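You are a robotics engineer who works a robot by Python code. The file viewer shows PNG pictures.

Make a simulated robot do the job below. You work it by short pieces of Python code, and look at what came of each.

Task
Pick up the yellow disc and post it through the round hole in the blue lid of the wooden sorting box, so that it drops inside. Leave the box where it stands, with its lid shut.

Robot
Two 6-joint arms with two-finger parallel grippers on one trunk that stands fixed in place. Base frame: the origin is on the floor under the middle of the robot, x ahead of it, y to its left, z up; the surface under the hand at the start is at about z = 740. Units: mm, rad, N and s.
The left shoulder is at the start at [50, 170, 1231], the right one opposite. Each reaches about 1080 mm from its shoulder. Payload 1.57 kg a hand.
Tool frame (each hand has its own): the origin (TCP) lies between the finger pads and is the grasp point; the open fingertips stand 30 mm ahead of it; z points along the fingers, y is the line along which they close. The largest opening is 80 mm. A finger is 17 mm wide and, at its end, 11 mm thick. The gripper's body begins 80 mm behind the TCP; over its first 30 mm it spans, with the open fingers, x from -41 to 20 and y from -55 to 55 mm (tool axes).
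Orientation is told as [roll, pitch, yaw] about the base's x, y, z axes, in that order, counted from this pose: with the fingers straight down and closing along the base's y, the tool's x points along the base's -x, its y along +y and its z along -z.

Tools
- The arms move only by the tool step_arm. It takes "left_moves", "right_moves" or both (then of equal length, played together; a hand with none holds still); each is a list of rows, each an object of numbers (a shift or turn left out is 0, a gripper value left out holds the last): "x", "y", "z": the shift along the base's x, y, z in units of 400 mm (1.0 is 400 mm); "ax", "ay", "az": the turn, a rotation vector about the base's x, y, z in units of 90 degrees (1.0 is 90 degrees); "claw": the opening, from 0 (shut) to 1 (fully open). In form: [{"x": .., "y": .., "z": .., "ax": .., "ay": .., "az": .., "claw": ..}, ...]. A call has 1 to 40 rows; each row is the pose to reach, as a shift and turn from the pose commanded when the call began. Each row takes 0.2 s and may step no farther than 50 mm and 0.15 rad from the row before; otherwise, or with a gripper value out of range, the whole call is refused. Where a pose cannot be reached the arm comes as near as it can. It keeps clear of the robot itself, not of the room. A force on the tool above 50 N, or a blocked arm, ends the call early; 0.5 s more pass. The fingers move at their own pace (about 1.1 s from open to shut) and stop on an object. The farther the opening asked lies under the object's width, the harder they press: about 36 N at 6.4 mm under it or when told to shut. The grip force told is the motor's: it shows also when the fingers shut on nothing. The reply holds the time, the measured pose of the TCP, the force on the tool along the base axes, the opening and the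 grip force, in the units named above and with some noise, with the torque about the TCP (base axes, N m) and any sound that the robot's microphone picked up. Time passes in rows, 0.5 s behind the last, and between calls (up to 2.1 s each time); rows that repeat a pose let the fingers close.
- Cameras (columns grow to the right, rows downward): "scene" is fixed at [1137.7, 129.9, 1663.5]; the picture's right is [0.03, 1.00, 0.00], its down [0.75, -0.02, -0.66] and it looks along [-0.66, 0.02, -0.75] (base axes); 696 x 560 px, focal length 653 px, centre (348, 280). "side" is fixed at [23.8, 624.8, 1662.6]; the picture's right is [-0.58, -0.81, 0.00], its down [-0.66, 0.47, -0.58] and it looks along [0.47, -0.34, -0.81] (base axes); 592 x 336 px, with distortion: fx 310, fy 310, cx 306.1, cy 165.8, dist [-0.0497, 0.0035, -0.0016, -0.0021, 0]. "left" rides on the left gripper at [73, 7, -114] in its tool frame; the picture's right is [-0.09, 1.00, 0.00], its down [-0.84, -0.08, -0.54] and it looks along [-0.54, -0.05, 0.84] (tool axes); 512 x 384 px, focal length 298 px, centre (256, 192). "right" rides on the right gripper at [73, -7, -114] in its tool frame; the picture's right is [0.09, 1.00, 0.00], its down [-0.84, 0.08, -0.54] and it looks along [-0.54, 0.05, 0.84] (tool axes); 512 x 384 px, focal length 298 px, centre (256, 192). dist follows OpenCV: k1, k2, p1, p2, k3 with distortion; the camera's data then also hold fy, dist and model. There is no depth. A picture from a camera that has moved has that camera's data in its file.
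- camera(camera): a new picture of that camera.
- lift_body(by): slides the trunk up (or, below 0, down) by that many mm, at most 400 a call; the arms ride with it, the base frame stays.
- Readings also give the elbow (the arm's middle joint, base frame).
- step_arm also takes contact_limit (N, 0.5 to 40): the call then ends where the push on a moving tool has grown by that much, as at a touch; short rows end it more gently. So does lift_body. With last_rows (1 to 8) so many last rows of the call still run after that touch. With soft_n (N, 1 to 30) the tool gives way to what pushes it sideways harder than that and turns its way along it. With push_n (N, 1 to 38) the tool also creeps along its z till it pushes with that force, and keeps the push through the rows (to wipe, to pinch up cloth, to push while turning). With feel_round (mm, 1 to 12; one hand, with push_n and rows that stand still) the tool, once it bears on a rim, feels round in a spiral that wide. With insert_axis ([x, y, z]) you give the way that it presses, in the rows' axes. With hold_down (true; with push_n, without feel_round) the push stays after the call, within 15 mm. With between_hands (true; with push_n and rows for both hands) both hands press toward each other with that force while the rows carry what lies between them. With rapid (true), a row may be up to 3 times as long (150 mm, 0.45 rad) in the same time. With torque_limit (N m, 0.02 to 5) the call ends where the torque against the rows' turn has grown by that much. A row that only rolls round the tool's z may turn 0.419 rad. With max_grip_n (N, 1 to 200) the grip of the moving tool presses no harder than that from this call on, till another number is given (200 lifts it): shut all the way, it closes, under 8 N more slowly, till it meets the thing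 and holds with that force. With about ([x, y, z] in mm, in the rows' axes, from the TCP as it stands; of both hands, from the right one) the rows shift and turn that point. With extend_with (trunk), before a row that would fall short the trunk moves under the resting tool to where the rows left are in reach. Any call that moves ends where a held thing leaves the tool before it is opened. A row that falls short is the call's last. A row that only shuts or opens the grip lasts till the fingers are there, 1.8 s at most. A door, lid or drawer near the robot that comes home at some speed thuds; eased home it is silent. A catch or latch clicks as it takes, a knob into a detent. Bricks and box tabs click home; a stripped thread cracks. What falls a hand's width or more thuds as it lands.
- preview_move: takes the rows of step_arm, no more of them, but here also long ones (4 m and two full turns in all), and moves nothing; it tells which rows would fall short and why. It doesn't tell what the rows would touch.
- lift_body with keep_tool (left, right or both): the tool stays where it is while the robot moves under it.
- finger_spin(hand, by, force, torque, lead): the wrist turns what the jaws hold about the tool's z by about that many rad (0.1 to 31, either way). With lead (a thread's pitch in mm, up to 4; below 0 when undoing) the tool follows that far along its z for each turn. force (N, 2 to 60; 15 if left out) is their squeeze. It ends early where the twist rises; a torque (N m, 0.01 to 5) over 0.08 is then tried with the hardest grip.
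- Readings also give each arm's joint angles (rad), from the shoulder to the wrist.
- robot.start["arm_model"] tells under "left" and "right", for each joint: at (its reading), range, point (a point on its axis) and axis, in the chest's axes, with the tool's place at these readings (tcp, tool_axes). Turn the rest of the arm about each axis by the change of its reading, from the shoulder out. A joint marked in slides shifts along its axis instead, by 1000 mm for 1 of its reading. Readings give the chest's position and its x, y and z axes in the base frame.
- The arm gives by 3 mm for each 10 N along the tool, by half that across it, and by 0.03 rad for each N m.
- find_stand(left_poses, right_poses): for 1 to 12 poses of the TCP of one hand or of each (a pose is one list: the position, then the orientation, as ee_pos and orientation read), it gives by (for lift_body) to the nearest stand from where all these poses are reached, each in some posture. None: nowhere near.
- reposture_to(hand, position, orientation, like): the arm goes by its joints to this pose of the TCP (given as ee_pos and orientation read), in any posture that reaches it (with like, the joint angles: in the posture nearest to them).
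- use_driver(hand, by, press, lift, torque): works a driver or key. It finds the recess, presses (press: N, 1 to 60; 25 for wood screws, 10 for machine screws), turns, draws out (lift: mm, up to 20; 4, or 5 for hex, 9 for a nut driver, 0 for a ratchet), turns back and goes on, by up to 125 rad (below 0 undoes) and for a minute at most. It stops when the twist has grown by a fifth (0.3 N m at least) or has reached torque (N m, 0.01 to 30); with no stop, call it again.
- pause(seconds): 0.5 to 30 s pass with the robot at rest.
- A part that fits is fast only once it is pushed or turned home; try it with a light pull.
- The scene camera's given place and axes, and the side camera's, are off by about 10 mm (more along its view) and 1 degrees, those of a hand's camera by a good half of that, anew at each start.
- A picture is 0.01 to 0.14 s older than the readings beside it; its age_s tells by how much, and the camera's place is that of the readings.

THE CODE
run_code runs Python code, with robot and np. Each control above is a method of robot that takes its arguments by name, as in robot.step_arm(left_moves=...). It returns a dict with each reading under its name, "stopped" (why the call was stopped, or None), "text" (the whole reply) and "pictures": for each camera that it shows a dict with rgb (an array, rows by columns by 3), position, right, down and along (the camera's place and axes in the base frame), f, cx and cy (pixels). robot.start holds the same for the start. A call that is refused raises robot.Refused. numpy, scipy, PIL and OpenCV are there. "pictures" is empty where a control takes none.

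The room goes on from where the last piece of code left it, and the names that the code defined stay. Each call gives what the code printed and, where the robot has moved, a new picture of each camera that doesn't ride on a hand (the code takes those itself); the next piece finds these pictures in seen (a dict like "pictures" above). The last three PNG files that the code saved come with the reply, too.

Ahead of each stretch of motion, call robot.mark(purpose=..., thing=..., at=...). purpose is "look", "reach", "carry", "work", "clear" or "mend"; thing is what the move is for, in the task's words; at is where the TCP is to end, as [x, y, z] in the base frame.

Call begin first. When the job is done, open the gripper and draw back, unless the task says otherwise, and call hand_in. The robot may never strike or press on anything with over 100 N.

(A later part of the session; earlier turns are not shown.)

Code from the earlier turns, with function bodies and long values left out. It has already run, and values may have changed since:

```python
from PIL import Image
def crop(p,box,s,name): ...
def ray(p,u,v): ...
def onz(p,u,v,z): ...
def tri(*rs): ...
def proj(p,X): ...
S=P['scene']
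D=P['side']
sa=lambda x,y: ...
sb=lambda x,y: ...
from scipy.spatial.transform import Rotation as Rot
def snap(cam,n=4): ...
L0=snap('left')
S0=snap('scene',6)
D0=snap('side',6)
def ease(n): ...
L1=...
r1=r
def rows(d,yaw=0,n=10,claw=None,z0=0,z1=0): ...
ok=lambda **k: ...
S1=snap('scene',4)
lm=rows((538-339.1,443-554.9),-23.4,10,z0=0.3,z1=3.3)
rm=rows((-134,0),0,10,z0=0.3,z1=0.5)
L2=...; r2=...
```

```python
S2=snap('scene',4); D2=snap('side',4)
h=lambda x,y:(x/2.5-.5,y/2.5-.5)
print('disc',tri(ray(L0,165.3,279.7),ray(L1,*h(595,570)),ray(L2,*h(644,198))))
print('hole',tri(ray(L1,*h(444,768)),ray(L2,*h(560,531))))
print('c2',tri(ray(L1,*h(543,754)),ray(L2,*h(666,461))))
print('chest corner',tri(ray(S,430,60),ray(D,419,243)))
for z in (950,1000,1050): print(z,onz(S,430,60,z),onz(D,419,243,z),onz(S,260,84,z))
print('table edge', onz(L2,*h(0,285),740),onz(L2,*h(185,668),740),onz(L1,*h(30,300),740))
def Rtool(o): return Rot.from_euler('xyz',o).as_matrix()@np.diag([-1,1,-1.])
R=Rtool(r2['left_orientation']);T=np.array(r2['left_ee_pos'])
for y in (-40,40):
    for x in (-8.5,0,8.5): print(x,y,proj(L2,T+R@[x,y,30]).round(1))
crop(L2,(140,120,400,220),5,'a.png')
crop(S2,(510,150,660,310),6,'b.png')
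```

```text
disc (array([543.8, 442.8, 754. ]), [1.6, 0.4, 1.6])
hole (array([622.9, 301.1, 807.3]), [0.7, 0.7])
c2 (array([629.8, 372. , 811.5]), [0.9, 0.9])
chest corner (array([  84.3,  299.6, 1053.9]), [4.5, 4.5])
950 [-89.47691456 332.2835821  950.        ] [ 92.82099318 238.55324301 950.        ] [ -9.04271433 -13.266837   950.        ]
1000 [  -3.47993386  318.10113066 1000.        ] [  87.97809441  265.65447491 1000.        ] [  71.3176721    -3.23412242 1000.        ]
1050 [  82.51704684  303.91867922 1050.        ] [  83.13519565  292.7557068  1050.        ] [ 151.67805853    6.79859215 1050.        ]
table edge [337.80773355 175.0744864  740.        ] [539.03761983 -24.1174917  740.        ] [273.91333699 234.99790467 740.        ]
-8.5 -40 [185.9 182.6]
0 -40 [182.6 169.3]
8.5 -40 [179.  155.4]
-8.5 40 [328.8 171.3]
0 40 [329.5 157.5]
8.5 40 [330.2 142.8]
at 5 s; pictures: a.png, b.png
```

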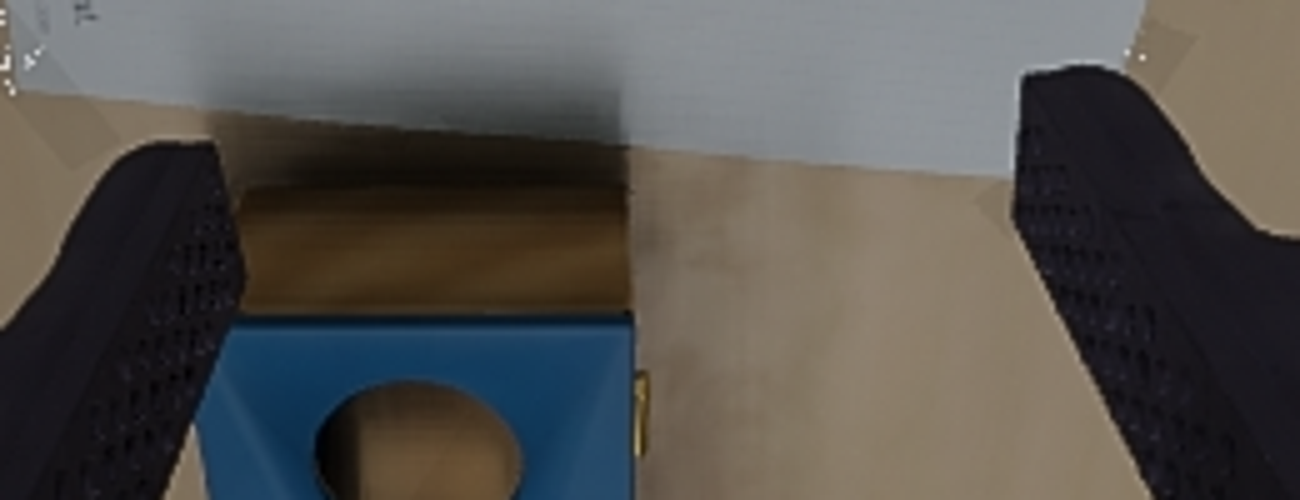

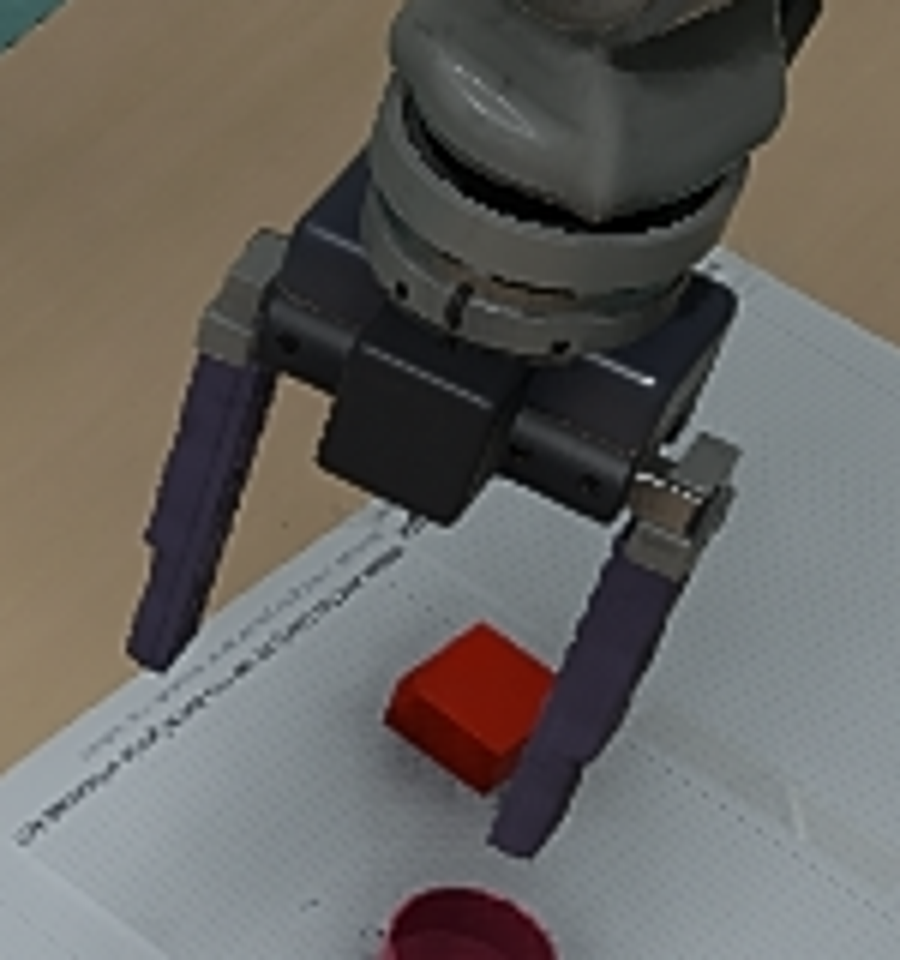

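```python
robot.mark(purpose='reach',thing='yellow disc',at=[541,444,777])
r3=robot.lift_body(by=-160); print(r3['text'])
L3=snap('left',6); S3=snap('scene',4); D3=snap('side',4)
Image.fromarray(L3['rgb']).resize((1280,960),Image.BICUBIC).save('a.png')
```

```text
t: 7.5
left_ee_pos: [540.5, 445.6, 849.1]
left_orientation: [0.001, 0.004, -0.702]
left_ft_force: [-0.3, 0.1, -0.4]
left_moment: [0.02, -0.03, -0.03]
left_width: 80.0
left_grip_force: 0.0
left_joint angles: [0.511, 0.0, 0.089, 0.073, -0.002, -1.569, -1.211]
left_elbow: [454.7, 395.1, 1068.9]
right_ee_pos: [526.2, -169.1, 850.1]
right_orientation: [-0.002, 0.0, 0.0]
right_ft_force: [0.2, 0.5, 0.3]
right_moment: [-0.02, 0.01, -0.03]
right_width: 80.3
right_grip_force: 0.1
right_joint angles: [-0.002, 0.0, 0.017, 0.059, 0.0, -1.571, 0.002]
right_elbow: [426.8, -170.6, 1070.0]
trunk travel left (down, up): [-576.0, 394.0]
chest position: [0.3, -0.2, 1069.8]
chest axes: [[1.0, 0.0, -0.0002], [0.0, 1.0, -0.0004], [0.0002, 0.0004, 1.0]]
at 8 s; pictures: scene, side, a.png
```

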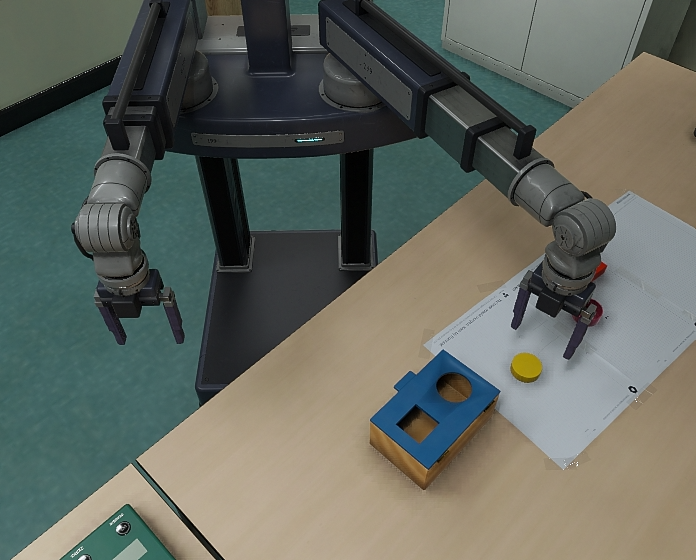

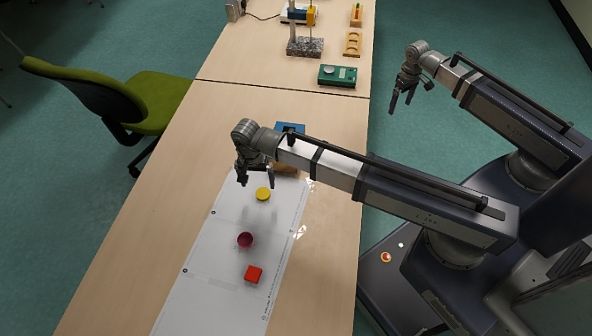

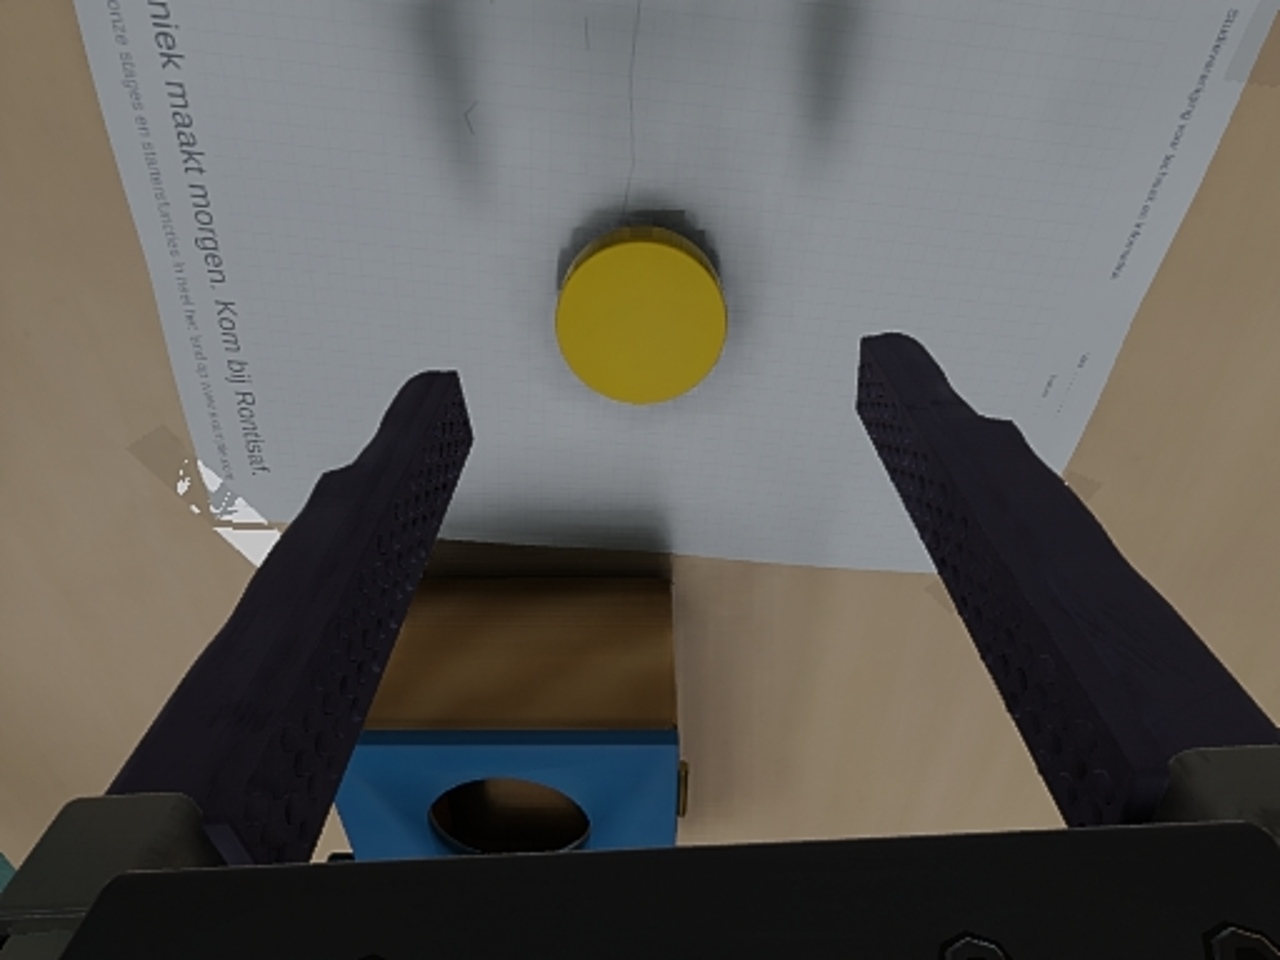

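```python
def sheet(items,name,half=12,s=12,cols=4,gain=1.5):
    n=len(items); W=2*half*s
    im=Image.new('RGB',(cols*(W+12),((n+cols-1)//cols)*(W+12)),'white')
    from PIL import ImageDraw
    for i,(lab,p,u,v) in enumerate(items):
        u0,v0=int(round(u))-half,int(round(v))-half
        a=np.clip(255*(p['rgb']/255.)**(1/gain),0,255).astype(np.uint8)
        c=Image.fromarray(a).crop((u0,v0,u0+2*half,v0+2*half)).resize((W,W),Image.BICUBIC)
        d=ImageDraw.Draw(c); x,y=(u-u0+.5)*s,(v-v0+.5)*s
        d.line((x-6,y,x+6,y),fill='lime'); d.line((x,y-6,x,y+6),fill='lime'); d.text((3,3),f'{lab} {u:.1f},{v:.1f}',fill='lime')
        im.paste(c,((i%cols)*(W+12),(i//cols)*(W+12)))
    im.save(name)
V=dict(L0=L0,L1=L1,L2=L2,L3=L3,S=S0,D=D0)
obs={
 'c2':dict(L1=h(543,754),L2=h(666,461),L3=h(678,744),S=sa(752,356),D=sb(277,427)),
 'c3':dict(L2=h(664,702),S=sa(394,742),D=sb(374,100)),
 'c4':dict(L1=h(327,853),L2=h(482,702),S=sa(101,498),D=sb(630,131)),
 'sq1':dict(L1=h(387,816),L2=h(527,625),S=sa(330,421),D=sb(532,236)),
 'sq2':dict(L1=h(450,831),L2=h(607,625),S=sa(448,517),D=sb(416,228)),
 'sq3':dict(L1=h(438,858),L2=h(608,682),S=sa(349,618),D=sb(438,146)),
 'sq4':dict(L1=h(374,850),L2=h(533,682),S=sa(230,521),D=sb(546,153)),
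 'nut1':dict(L0=(259.5,283),L1=h(865,525),S=(632.5,389.5),D=(212.5,212)),
 'nut2':dict(L0=(347.5,225.5),L1=h(1114,245),D=(184.5,270)),
 'r1':dict(L0=(242,145),L1=h(724,43),S=(589,253)),
 'r2':dict(L0=(261,169),L1=h(800,101),S=(606,265)),
 'r3':dict(L0=(239.5,187),L1=h(746,183),S=(592,276)),
 'r4':dict(L0=(220.5,166.5),L1=h(672,133),S=(574.5,265)),
}
it=[(k+' '+c,V[c],*uv) for k,o in obs.items() for c,uv in o.items()]
print(len(it))
sheet(it[:16],'a.png');sheet(it[16:32],'b.png');sheet(it[32:],'c.png')
```

```text
47
at 8 s; pictures: a.png, b.png, c.png
```

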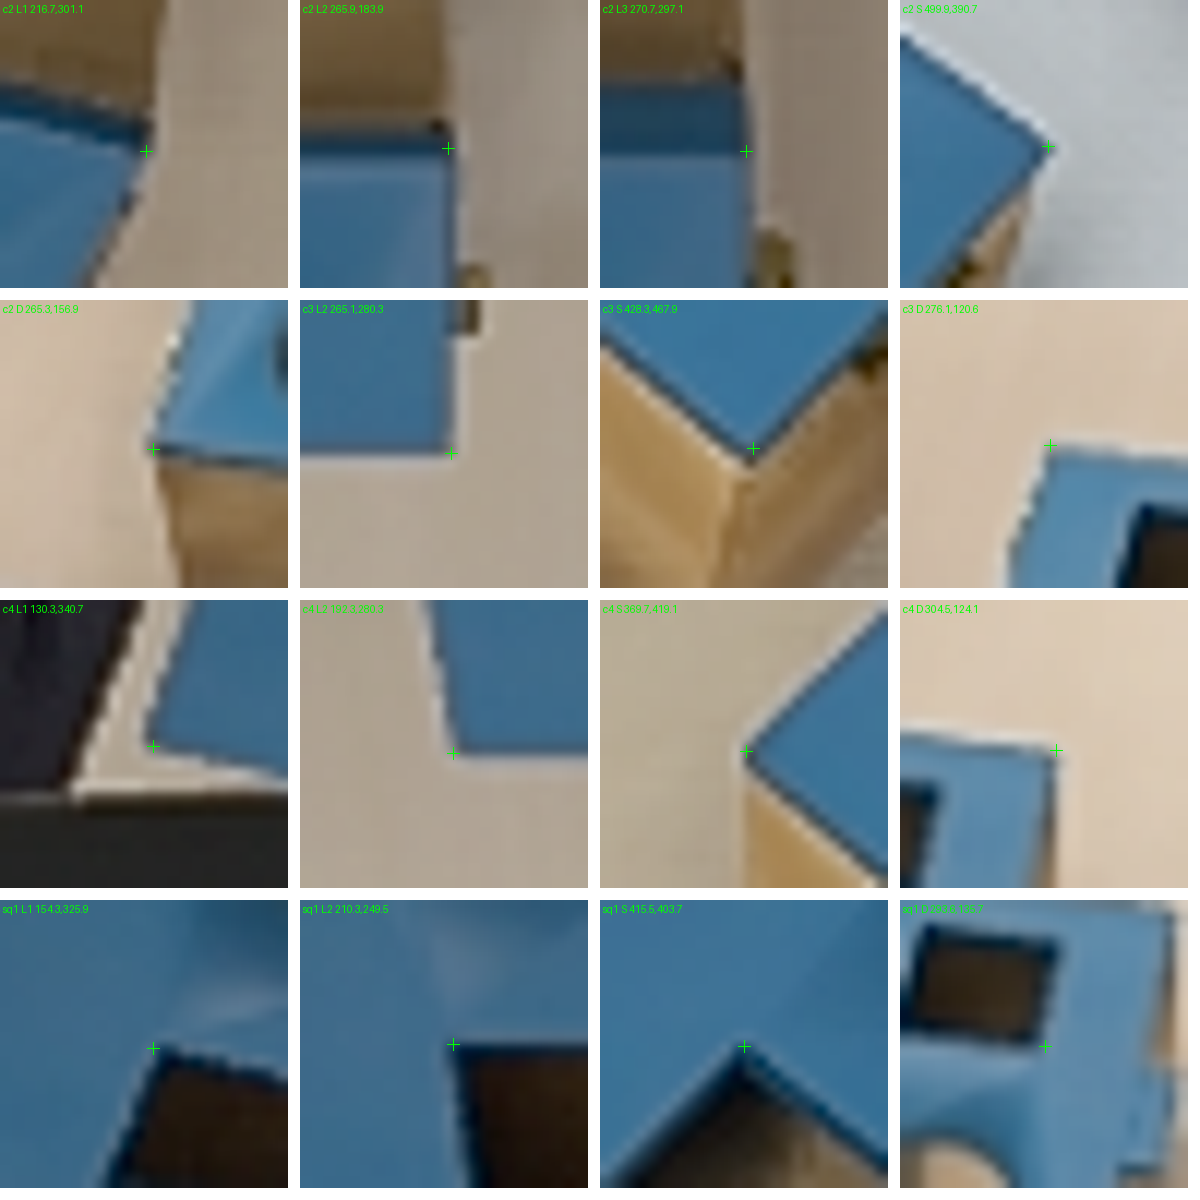

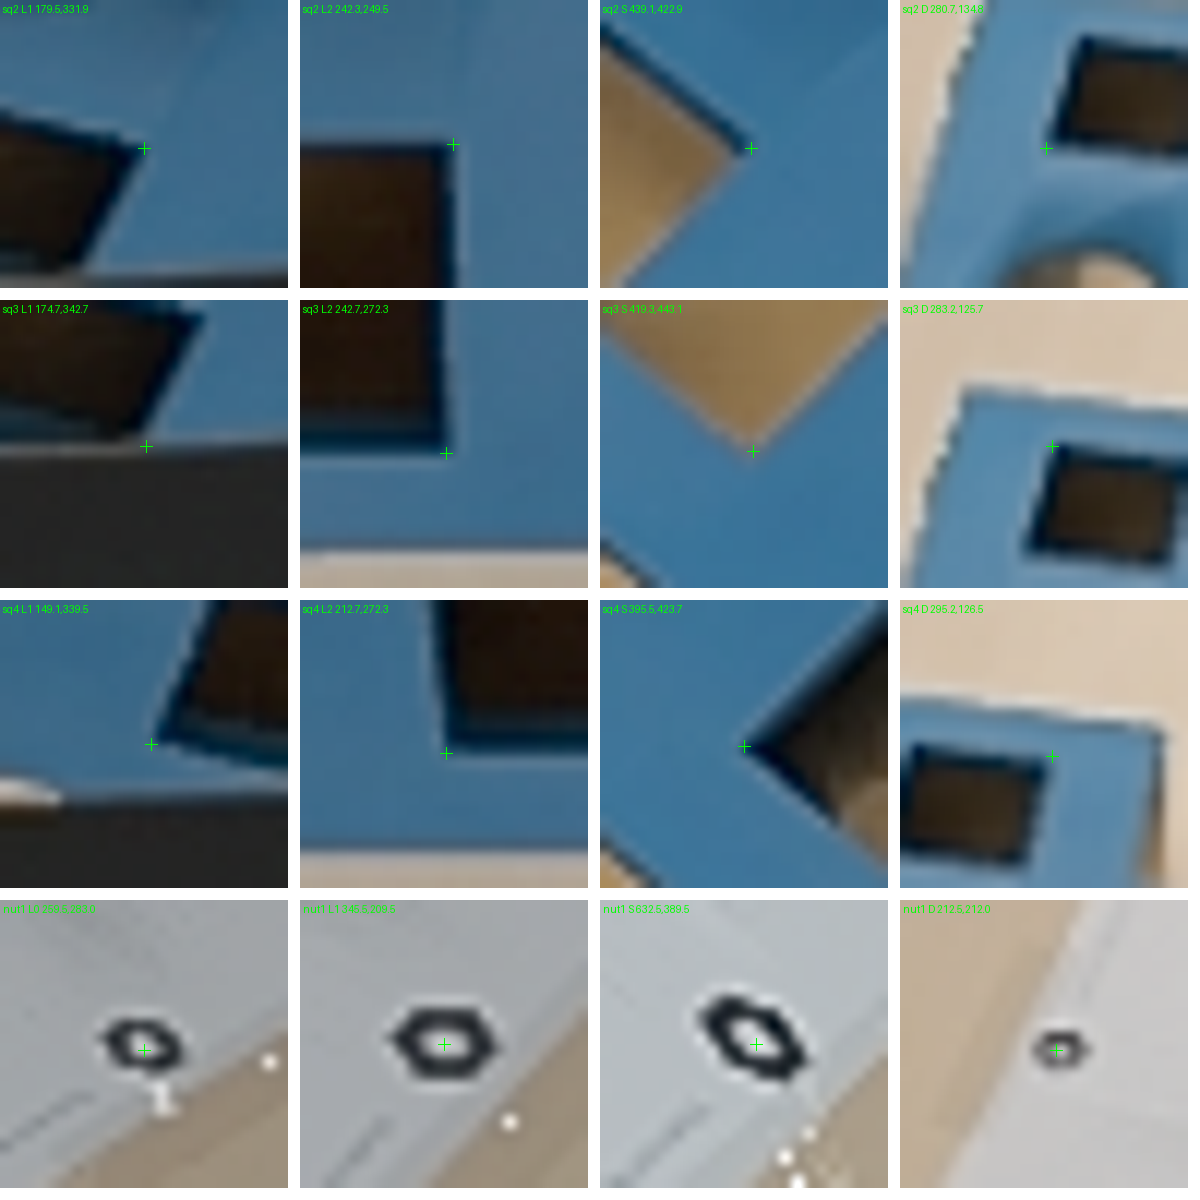

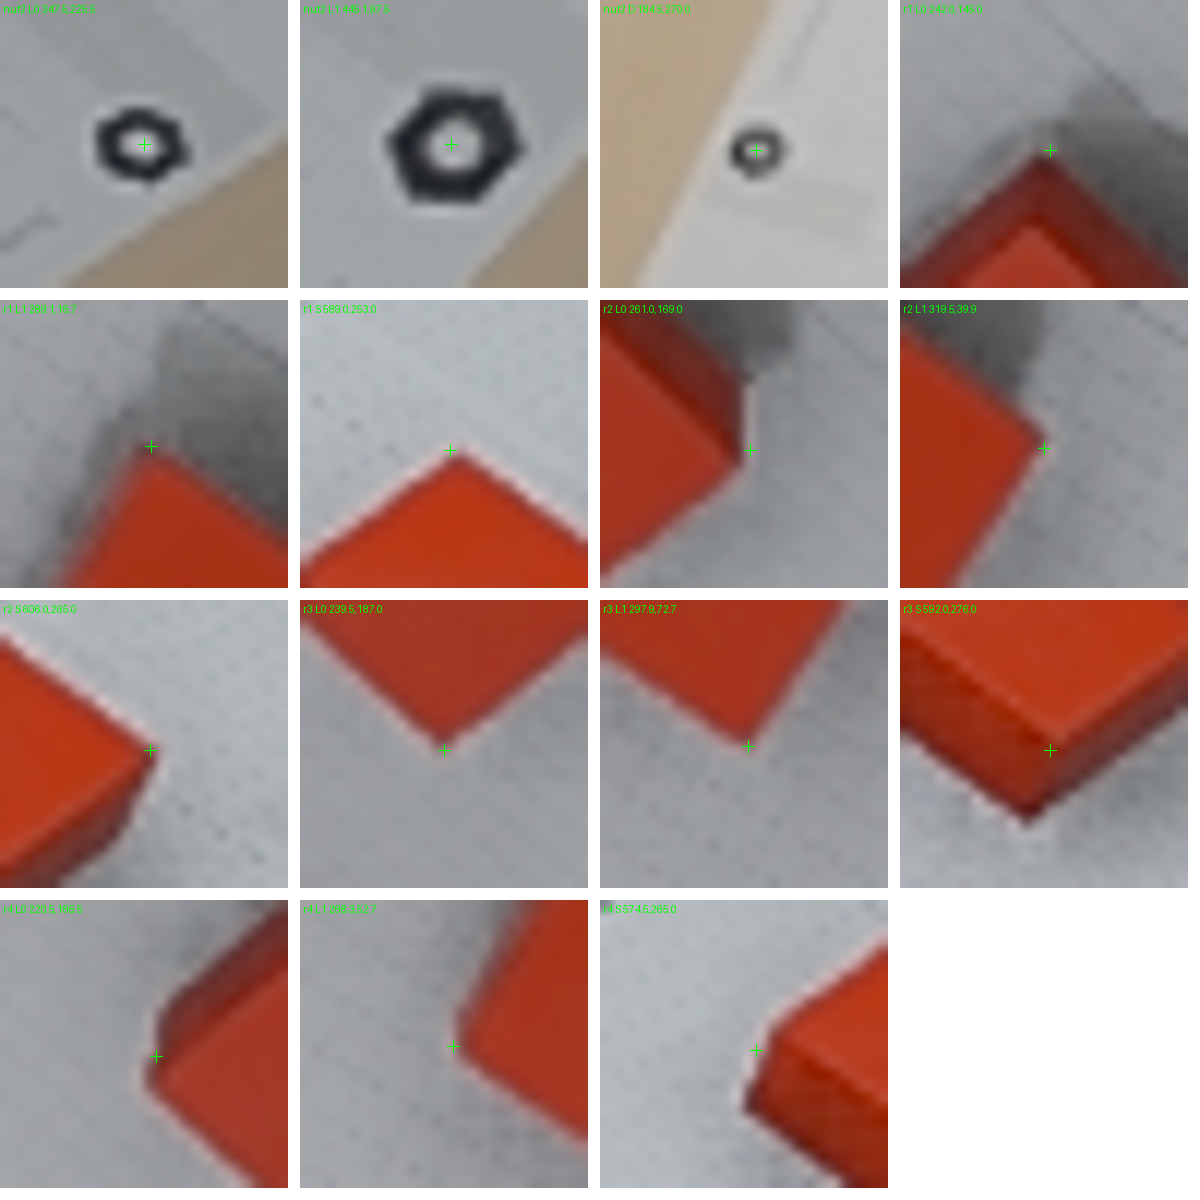

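```python
from scipy import ndimage as ndi
obs['c2']['L2']=(266.3,184.6); obs['c2']['L3']=(271.1,297.4); obs['c2']['D']=(265.1,156.3);obs['c2']['S']=(500.3,390.7)
obs['c4']['L1']=(129.8,340.7)
obs['nut1'].update(L0=(259.4,282.6),S=(632.2,389.0),D=(212.8,211.9)); obs['nut2'].update(L0=(347.2,225.5),L1=(445.3,97.6))
obs['r1'].update(L0=(240.3,151.0),L1=(288.8,16.3),S=(589.6,253.0))
obs['r2'].update(L0=(260.5,170.2),L1=(319.8,39.3),S=(606.8,265.4))
obs['r3'].update(S=(592.6,275.8))
obs['r4'].update(L0=(219.6,169.0),L1=(268.4,53.0),S=(575.7,263.2))
del obs['sq3']['L1']
def edge(p,c,a,b,feat,angs,span=3,sign=-1):
    F=feat(p['rgb'].astype(float)); out=[]
    for t in np.radians(angs):
        q=np.array(c)+[a*np.cos(t),b*np.sin(t)]; n=np.array([b*np.cos(t),a*np.sin(t)]);n/=np.linalg.norm(n)
        s=np.arange(-span,span+.01,.1); pts=q+s[:,None]*n
        pr=ndi.map_coordinates(F,[pts[:,1],pts[:,0]],order=3); g=ndi.gaussian_filter1d(pr,4,order=1,mode='nearest')*sign
        out.append(pts[np.argmax(g)])
    return np.array(out)
yel=lambda a:(a[...,0]+a[...,1])/2-a[...,2]
blu=lambda a:a[...,2]-0.4*a[...,0]
A=np.arange(0,360,12)
circ={'disc':{},'hole':{}}
circ['disc']['L1']=edge(L1,h(595,570),15.4,12,yel,A)
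circ['disc']['L2']=edge(L2,h(644,198),20.6,21.6,yel,A)
circ['disc']['L3']=edge(L3,h(641,322),34,32.6,yel,A)
circ['disc']['L0']=edge(L0,(165.3,279.7),13.6,9.2,yel,A)
circ['disc']['S']=edge(S0,sa(884,226),15.2,12.8,yel,A,2)
circ['disc']['D']=edge(D0,sb(252,748),7.6,6.6,yel,A,2)
circ['hole']['L1']=edge(L1,h(444,768),16,9.5,blu,A,3,1)
circ['hole']['L2']=edge(L2,h(560,531),20.8,16.5,blu,A,3,1)
circ['hole']['L3']=edge(L3,h(510,822),32.5,17.6,blu,np.arange(140,395,9),3,1)
circ['hole']['S']=edge(S0,sa(521,336),18,15.2,blu,A,2,1)
def overlay(items,name,W=380):
    from PIL import ImageDraw
    im=Image.new('RGB',(3*W,((len(items)+2)//3)*W),'white')
    for i,(p,pts) in enumerate(items):
        c=(pts.max(0)+pts.min(0))/2; half=int((pts.max(0)-pts.min(0)).max()/2+8); u0,v0=int(c[0])-half,int(c[1])-half; s=W/(2*half)
        a=np.clip(255*(p['rgb']/255.)**(1/1.4),0,255).astype(np.uint8)
        cimg=Image.fromarray(a).crop((u0,v0,u0+2*half,v0+2*half)).resize((W,W),Image.BICUBIC); d=ImageDraw.Draw(cimg)
        for u,v in pts:
            x,y=(u-u0+.5)*s,(v-v0+.5)*s; d.ellipse((x-1.5,y-1.5,x+1.5,y+1.5),fill='red')
        im.paste(cimg,((i%3)*W,(i//3)*W))
    im.save(name)
overlay([(V[c],q) for c,q in circ['disc'].items()],'a.png');overlay([(V[c],q) for c,q in circ['hole'].items()],'b.png')
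RD=[robot.start,r1,r2,r3];SS=[S0,S1,S2,S3]
it=[]
for i,(rr,s_) in enumerate(zip(RD,SS)):
    for hd in('left','right'):
        for y in(-44,44):
            it.append((f'{i}{hd}{y}',s_,*proj(s_,np.array(rr[hd+'_ee_pos'])+Rtool(rr[hd+'_orientation'])@[-8.5,y,30])))
sheet(it,'c.png',half=18,s=8)
```

```text
at 8 s; pictures: a.png, b.png, c.png
```

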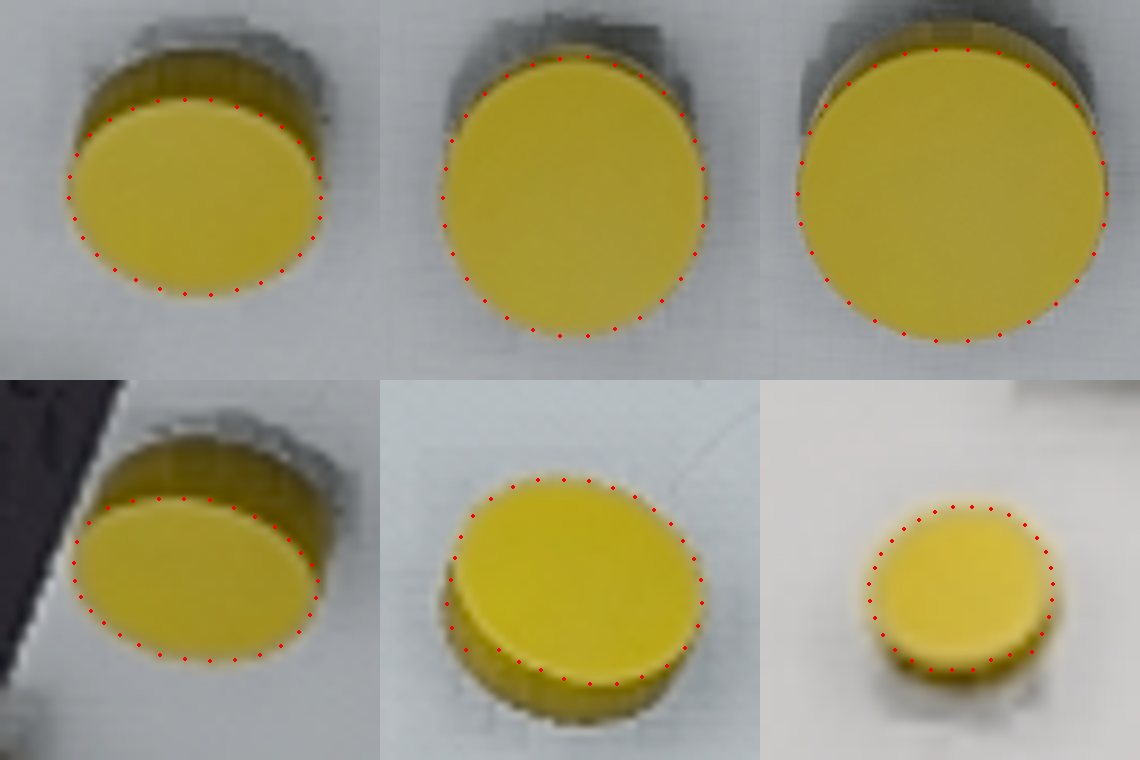

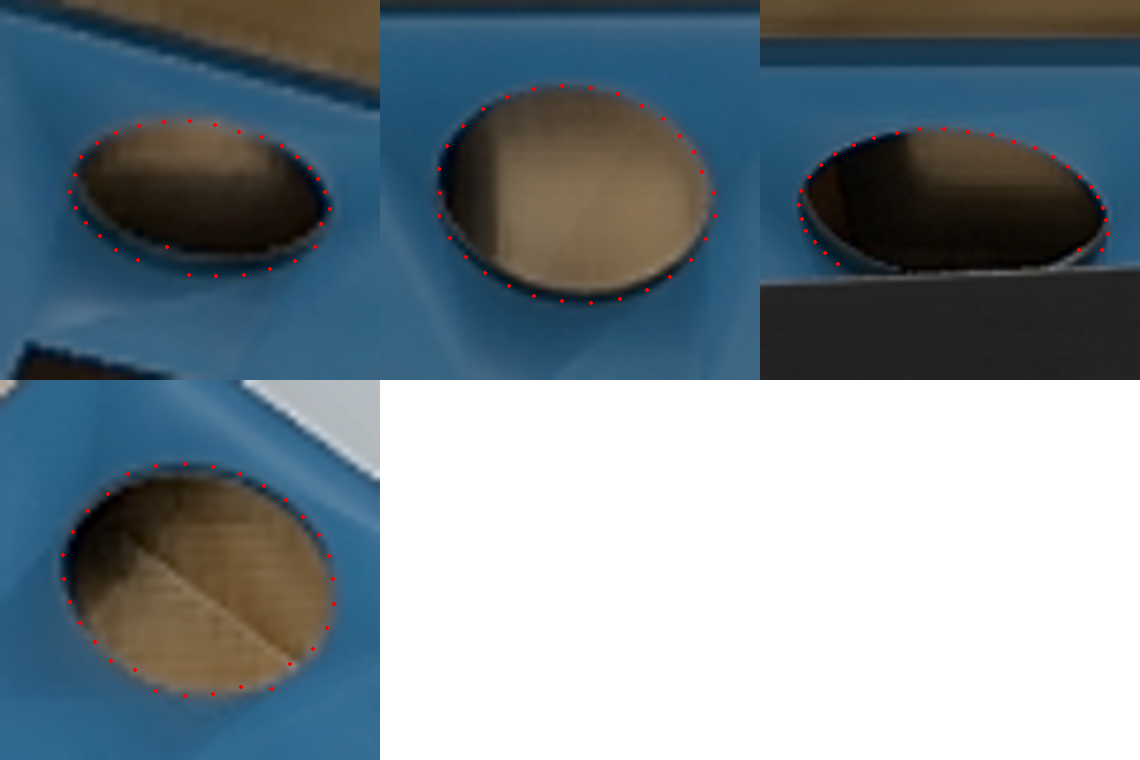

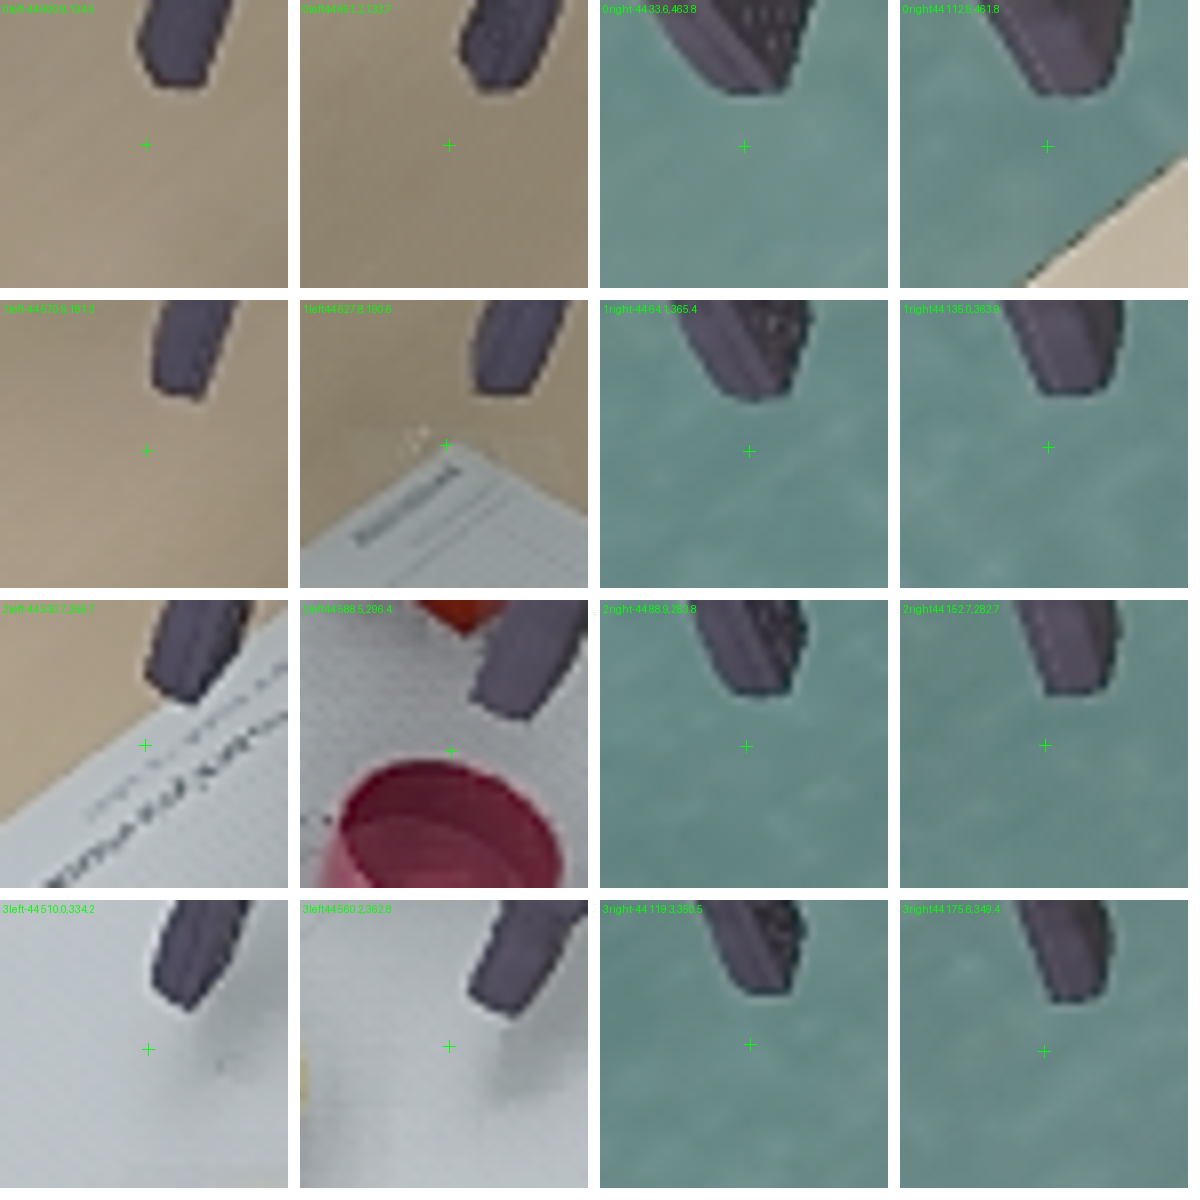

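```python
from scipy.optimize import least_squares
tp=[(181,89),(197,93),(150,94),(168,96),(181,97),(202,96),(157,100),(168,96),(174,99),(201,113),(162,96),(169,96),(175,104),(196,109),(167,95),(173,103)]
tips=[];k=0
for i,rr in enumerate(RD):
    for hd in('left','right'):
        for sg in(-1,1):
            _,_,u,v=it[k]; x,y=tp[k];k+=1
            tips.append((np.array(rr[hd+'_ee_pos']),Rtool(rr[hd+'_orientation']),sg,np.array([int(round(u))-18+x/8-.5,int(round(v))-18+y/8-.5])))
poses={f'L{i}':(np.array(rr['left_ee_pos']),Rtool(rr['left_orientation'])) for i,rr in enumerate(RD)}
def Rc(p): 
    M=np.stack([p['right'],p['down'],p['along']],1);U,_,Vt=np.linalg.svd(M);return U@Vt
for c,(T,R) in poses.items(): print(c,(R.T@(V[c]['position']-T)).round(2),Rot.from_matrix(R.T@Rc(V[c])).as_rotvec().round(4))
tc0=np.mean([R.T@(V[c]['position']-T) for c,(T,R) in poses.items()],0)
Rc0=Rot.from_matrix([R.T@Rc(V[c]) for c,(T,R) in poses.items()]).mean().as_matrix()
fing=[((8.5,-1),(182.7,147.9)),((-8.5,-1),(188.9,175.1)),((8.5,1),(343.9,134.7)),((-8.5,1),(341.9,162.5))]
def solve(use_f=True,gap_sd=1.0,verbose=True,extra=None,extra_par={}):
    par={'hc':np.zeros(6),'S':np.zeros(6),'D':np.zeros(6),'yy':np.array([45.5]),'gap':np.array([40.]),'zs':np.array([740,812,770.]),
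         'disc':np.array([543,443,755,25.]),'hole':np.array([620,302,27.]),'fs':np.zeros(3)}
    par.update(extra_par)
    for c in poses: par[c]=np.zeros(6)
    zi=lambda k:0 if k.startswith('nut') else 2 if k.startswith('r') else 1
    for k,o in obs.items():
        c=list(o)[0]; par['p'+k]=onz(V[c],*o[c],par['zs'][zi(k)])[:2]
    keys=list(par);ix=np.cumsum([0]+[len(par[k]) for k in keys])
    un=lambda x:{k:x[ix[i]:ix[i+1]] for i,k in enumerate(keys)}
    def mk(p,pos,R,fs):
        q={k:v for k,v in p.items() if k not in('raw',)};q.update(position=pos,right=R[:,0],down=R[:,1],along=R[:,2],cx=p['cx']-.5,cy=p['cy']-.5,f=p['f']*(1+fs))
        if 'fy' in q:q['fy']=q['f']
        return q
    rv=lambda v:Rot.from_rotvec(v).as_matrix()
    def cams(q):
        C={c:mk(V[c],V[c]['position']+q[c][:3],rv(q[c][3:])@Rc(V[c]),q['fs'][j]) for j,c in enumerate('SD')}
        t=tc0+q['hc'][:3];Rh=rv(q['hc'][3:])@Rc0
        C['T']=mk(L0,t,Rh,q['fs'][2])
        for c,(T,R) in poses.items():
            R=rv(q[c][3:])@R; C[c]=mk(V[c],T+q[c][:3]+R@t,R@Rh,q['fs'][2])
        return C
    def cres(C,pts,cx,cy,z,r):
        if 'dist' in C: X=np.array([onz(C,u,v,z) for u,v in pts])
        else:
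            d=C['along']+((pts[:,0]-C['cx'])/C['f'])[:,None]*C['right']+((pts[:,1]-C['cy'])/C['f'])[:,None]*C['down']; X=C['position']+d*((z-C['position'][2])/d[:,2])[:,None]
        return (np.hypot(X[:,0]-cx,X[:,1]-cy)-r)*C['f']/np.linalg.norm(X-C['position'],axis=1)
    def res(x,parts=False):
        q=un(x);C=cams(q);E={}
        E['pts']=np.concatenate([(proj(C[c],[*q['p'+k],q['zs'][zi(k)]])-uv)/.4 for k,o in obs.items() for c,uv in o.items()])
        E['disc']=np.concatenate([cres(C[c],pts,*q['disc'])/.6 for c,pts in circ['disc'].items()])
        E['hole']=np.concatenate([cres(C[c],pts,*q['hole'][:2],q['zs'][1],q['hole'][2])/.8 for c,pts in circ['hole'].items()])
        E['tips']=np.concatenate([(proj(C['S'],T+R@[-8.5,sg*q['yy'][0],30])-uv)/.7 for T,R,sg,uv in tips])
        E['fing']=np.concatenate([(proj(C['T'],[x_,sg*q['gap'][0],30])-uv)/(.7 if use_f else 70) for (x_,sg),uv in fing])
        E['prior']=np.concatenate([q['hc']/[6,6,8,.01,.01,.01],q['S']/[12,12,12,.02,.02,.02],q['D']/[12,12,12,.02,.02,.02],(q['gap']-40)/gap_sd,q['fs']/.004]+[q[c]/[.5,.5,.5,.001,.001,.001] for c in poses])
        if extra: E['extra']=extra(q,C,cres)
        return E if parts else np.concatenate(list(E.values()))
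    s=least_squares(res,np.concatenate([par[k] for k in keys]),loss='soft_l1',f_scale=1.5,x_scale='jac')
    q=un(s.x); sd=un(np.sqrt(np.diag(np.linalg.inv(s.jac.T@s.jac))))
    if verbose:
        np.set_printoptions(suppress=True,precision=4,linewidth=150)
        for k in keys:
            if k[0]!='p': print(k,q[k].round(4),'+-',sd[k].round(3))
        print({k:round(float(np.sqrt(np.mean(v**2))),2) for k,v in res(s.x,True).items()})
        print('fing',res(s.x,True)['fing']*(.7 if use_f else 70))
    return q,cams(q)
q,C=solve(False);print();q,C=solve(True)
```

```text
L0 [  73.11    7.93 -113.  ] [-0.4328 -0.4749  1.6106]
L1 [  73.99    8.65 -113.87] [-0.4324 -0.4756  1.6133]
L2 [  74.54    6.87 -114.2 ] [-0.4359 -0.474   1.6102]
L3 [  74.39    7.   -114.  ] [-0.4351 -0.4742  1.6111]
hc [-5.3371 -4.7858  5.7341  0.0078 -0.0011  0.0024] +- [1.446 1.056 1.872 0.003 0.002 0.002]
S [-2.9368  1.2888 -5.6737 -0.0041 -0.0067  0.0056] +- [2.537 2.372 2.701 0.002 0.002 0.001]
D [ 8.2986 -2.2677 -6.6551  0.0042  0.0044 -0.0006] +- [8.414 8.173 6.733 0.007 0.009 0.004]
yy [45.1712] +- [0.27]
gap [40.0011] +- [0.998]
zs [738.8346 813.5699 759.505 ] +- [1.616 1.579 1.479]
disc [544.6028 434.7446 754.1949  24.3803] +- [1.057 0.649 1.518 0.082]
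hole [619.0509 298.1055  26.1809] +- [0.981 0.603 0.116]
fs [-0.0015  0.0014  0.0011] +- [0.003 0.004 0.003]
L0 [-0.4126 -0.0615 -0.3047  0.0001  0.0007 -0.    ] +- [0.524 0.454 0.504 0.001 0.001 0.001]
L1 [ 0.269   0.0736  0.2544  0.0001 -0.0005 -0.0008] +- [0.393 0.366 0.417 0.001 0.001 0.001]
L2 [ 0.0188 -0.1457 -0.1791 -0.0001  0.0001  0.0004] +- [0.402 0.415 0.422 0.001 0.001 0.001]
L3 [ 0.0399 -0.0518  0.2021 -0.0004  0.      0.0003] +- [0.43  0.411 0.428 0.001 0.001 0.001]
{'pts': 0.56, 'disc': 0.67, 'hole': 0.83, 'tips': 0.48, 'fing': 0.03, 'prior': 0.42}
fing [1.4252 0.8096 2.2765 2.583  0.5887 0.5886 0.3582 3.3997]

hc [-5.6966 -4.0594  4.3289  0.0088 -0.0009  0.0029] +- [0.688 0.404 1.003 0.002 0.002 0.001]
S [-3.4172  0.5887 -5.6594 -0.0034 -0.0071  0.0052] +- [2.443 2.179 2.641 0.002 0.002 0.001]
D [ 8.6094 -2.1857 -5.7808  0.0041  0.0041 -0.0006] +- [8.372 8.142 6.638 0.007 0.009 0.004]
yy [45.1534] +- [0.27]
gap [40.5641] +- [0.295]
zs [739.6756 814.615  760.1836] +- [0.978 0.707 0.831]
disc [545.2597 434.6584 755.0986  24.3974] +- [0.464 0.385 0.667 0.08 ]
hole [619.7074 297.9968  26.1818] +- [0.413 0.422 0.113]
fs [-0.0018  0.0014  0.0022] +- [0.003 0.004 0.003]
L0 [-0.4527 -0.1277 -0.3143  0.0001  0.0007 -0.0001] +- [0.534 0.43  0.505 0.001 0.001 0.001]
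L1 [ 0.2759  0.0157  0.2572  0.0001 -0.0005 -0.0008] +- [0.395 0.358 0.416 0.001 0.001 0.001]
L2 [ 0.0719 -0.1159 -0.1832 -0.      0.0001  0.0005] +- [0.387 0.382 0.415 0.001 0.001 0.001]
L3 [ 0.0066 -0.1404  0.1003 -0.0004  0.      0.0003] +- [0.396 0.347 0.414 0.001 0.001 0.001]
{'pts': 0.56, 'disc': 0.67, 'hole': 0.83, 'tips': 0.5, 'fing': 1.21, 'prior': 0.44}
fing [-0.3512 -0.8256  0.5702  0.8717  0.0852 -1.2111 -0.0823  1.5501]
at 8 s; pictures: none, as the robot has not moved
```

```python
lm=rows((545.1-540.55,434.7-445.3),0,3)
print(ok(left_moves=lm))
if ok(left_moves=lm):
    robot.mark(purpose='reach',thing='yellow disc',at=[545,435,776])
    r4=robot.step_arm(left_moves=lm); print(r4['left_ee_pos'],r4['left_orientation'],r4['stopped'])
    L4=snap('left',4)
    if np.hypot(r4['left_ee_pos'][0]-545.1,r4['left_ee_pos'][1]-434.7)<2.5:
        r5=robot.lift_body(by=776.3-r4['left_ee_pos'][2],contact_limit=8); print(r5['text'])
        L5=snap('left',6); S5=snap('scene',4)
        Image.fromarray(L5['rgb']).resize((1280,960),Image.BICUBIC).save('a.png')
        crop(S5,(480,320,580,400),10,'b.png')
```

```text
True
[546.6, 436.2, 849.5] [0.001, 0.004, -0.702] None
t: 13.8
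left_ee_pos: [546.3, 434.0, 777.3]
left_orientation: [0.001, 0.004, -0.702]
left_ft_force: [-0.1, 0.2, -0.9]
left_moment: [0.02, 0.04, 0.01]
left_width: 80.0
left_grip_force: 0.0
left_joint angles: [0.49, 0.0, 0.089, 0.072, -0.003, -1.569, -1.19]
left_elbow: [457.1, 388.8, 996.7]
right_ee_pos: [526.8, -169.2, 776.2]
right_orientation: [-0.002, 0.0, 0.0]
right_ft_force: [0.1, -0.3, 0.6]
right_moment: [0.02, 0.0, -0.02]
right_width: 80.3
right_grip_force: 0.1
right_joint angles: [-0.002, 0.0, 0.017, 0.059, 0.0, -1.571, 0.002]
right_elbow: [426.7, -168.7, 995.6]
trunk travel left (down, up): [-503.0, 467.0]
chest position: [-1.0, 1.4, 997.4]
chest axes: [[1.0, 0.0, -0.0002], [0.0, 1.0, -0.0004], [0.0002, 0.0004, 1.0]]
at 14 s; pictures: scene, side, a.png, b.png
```

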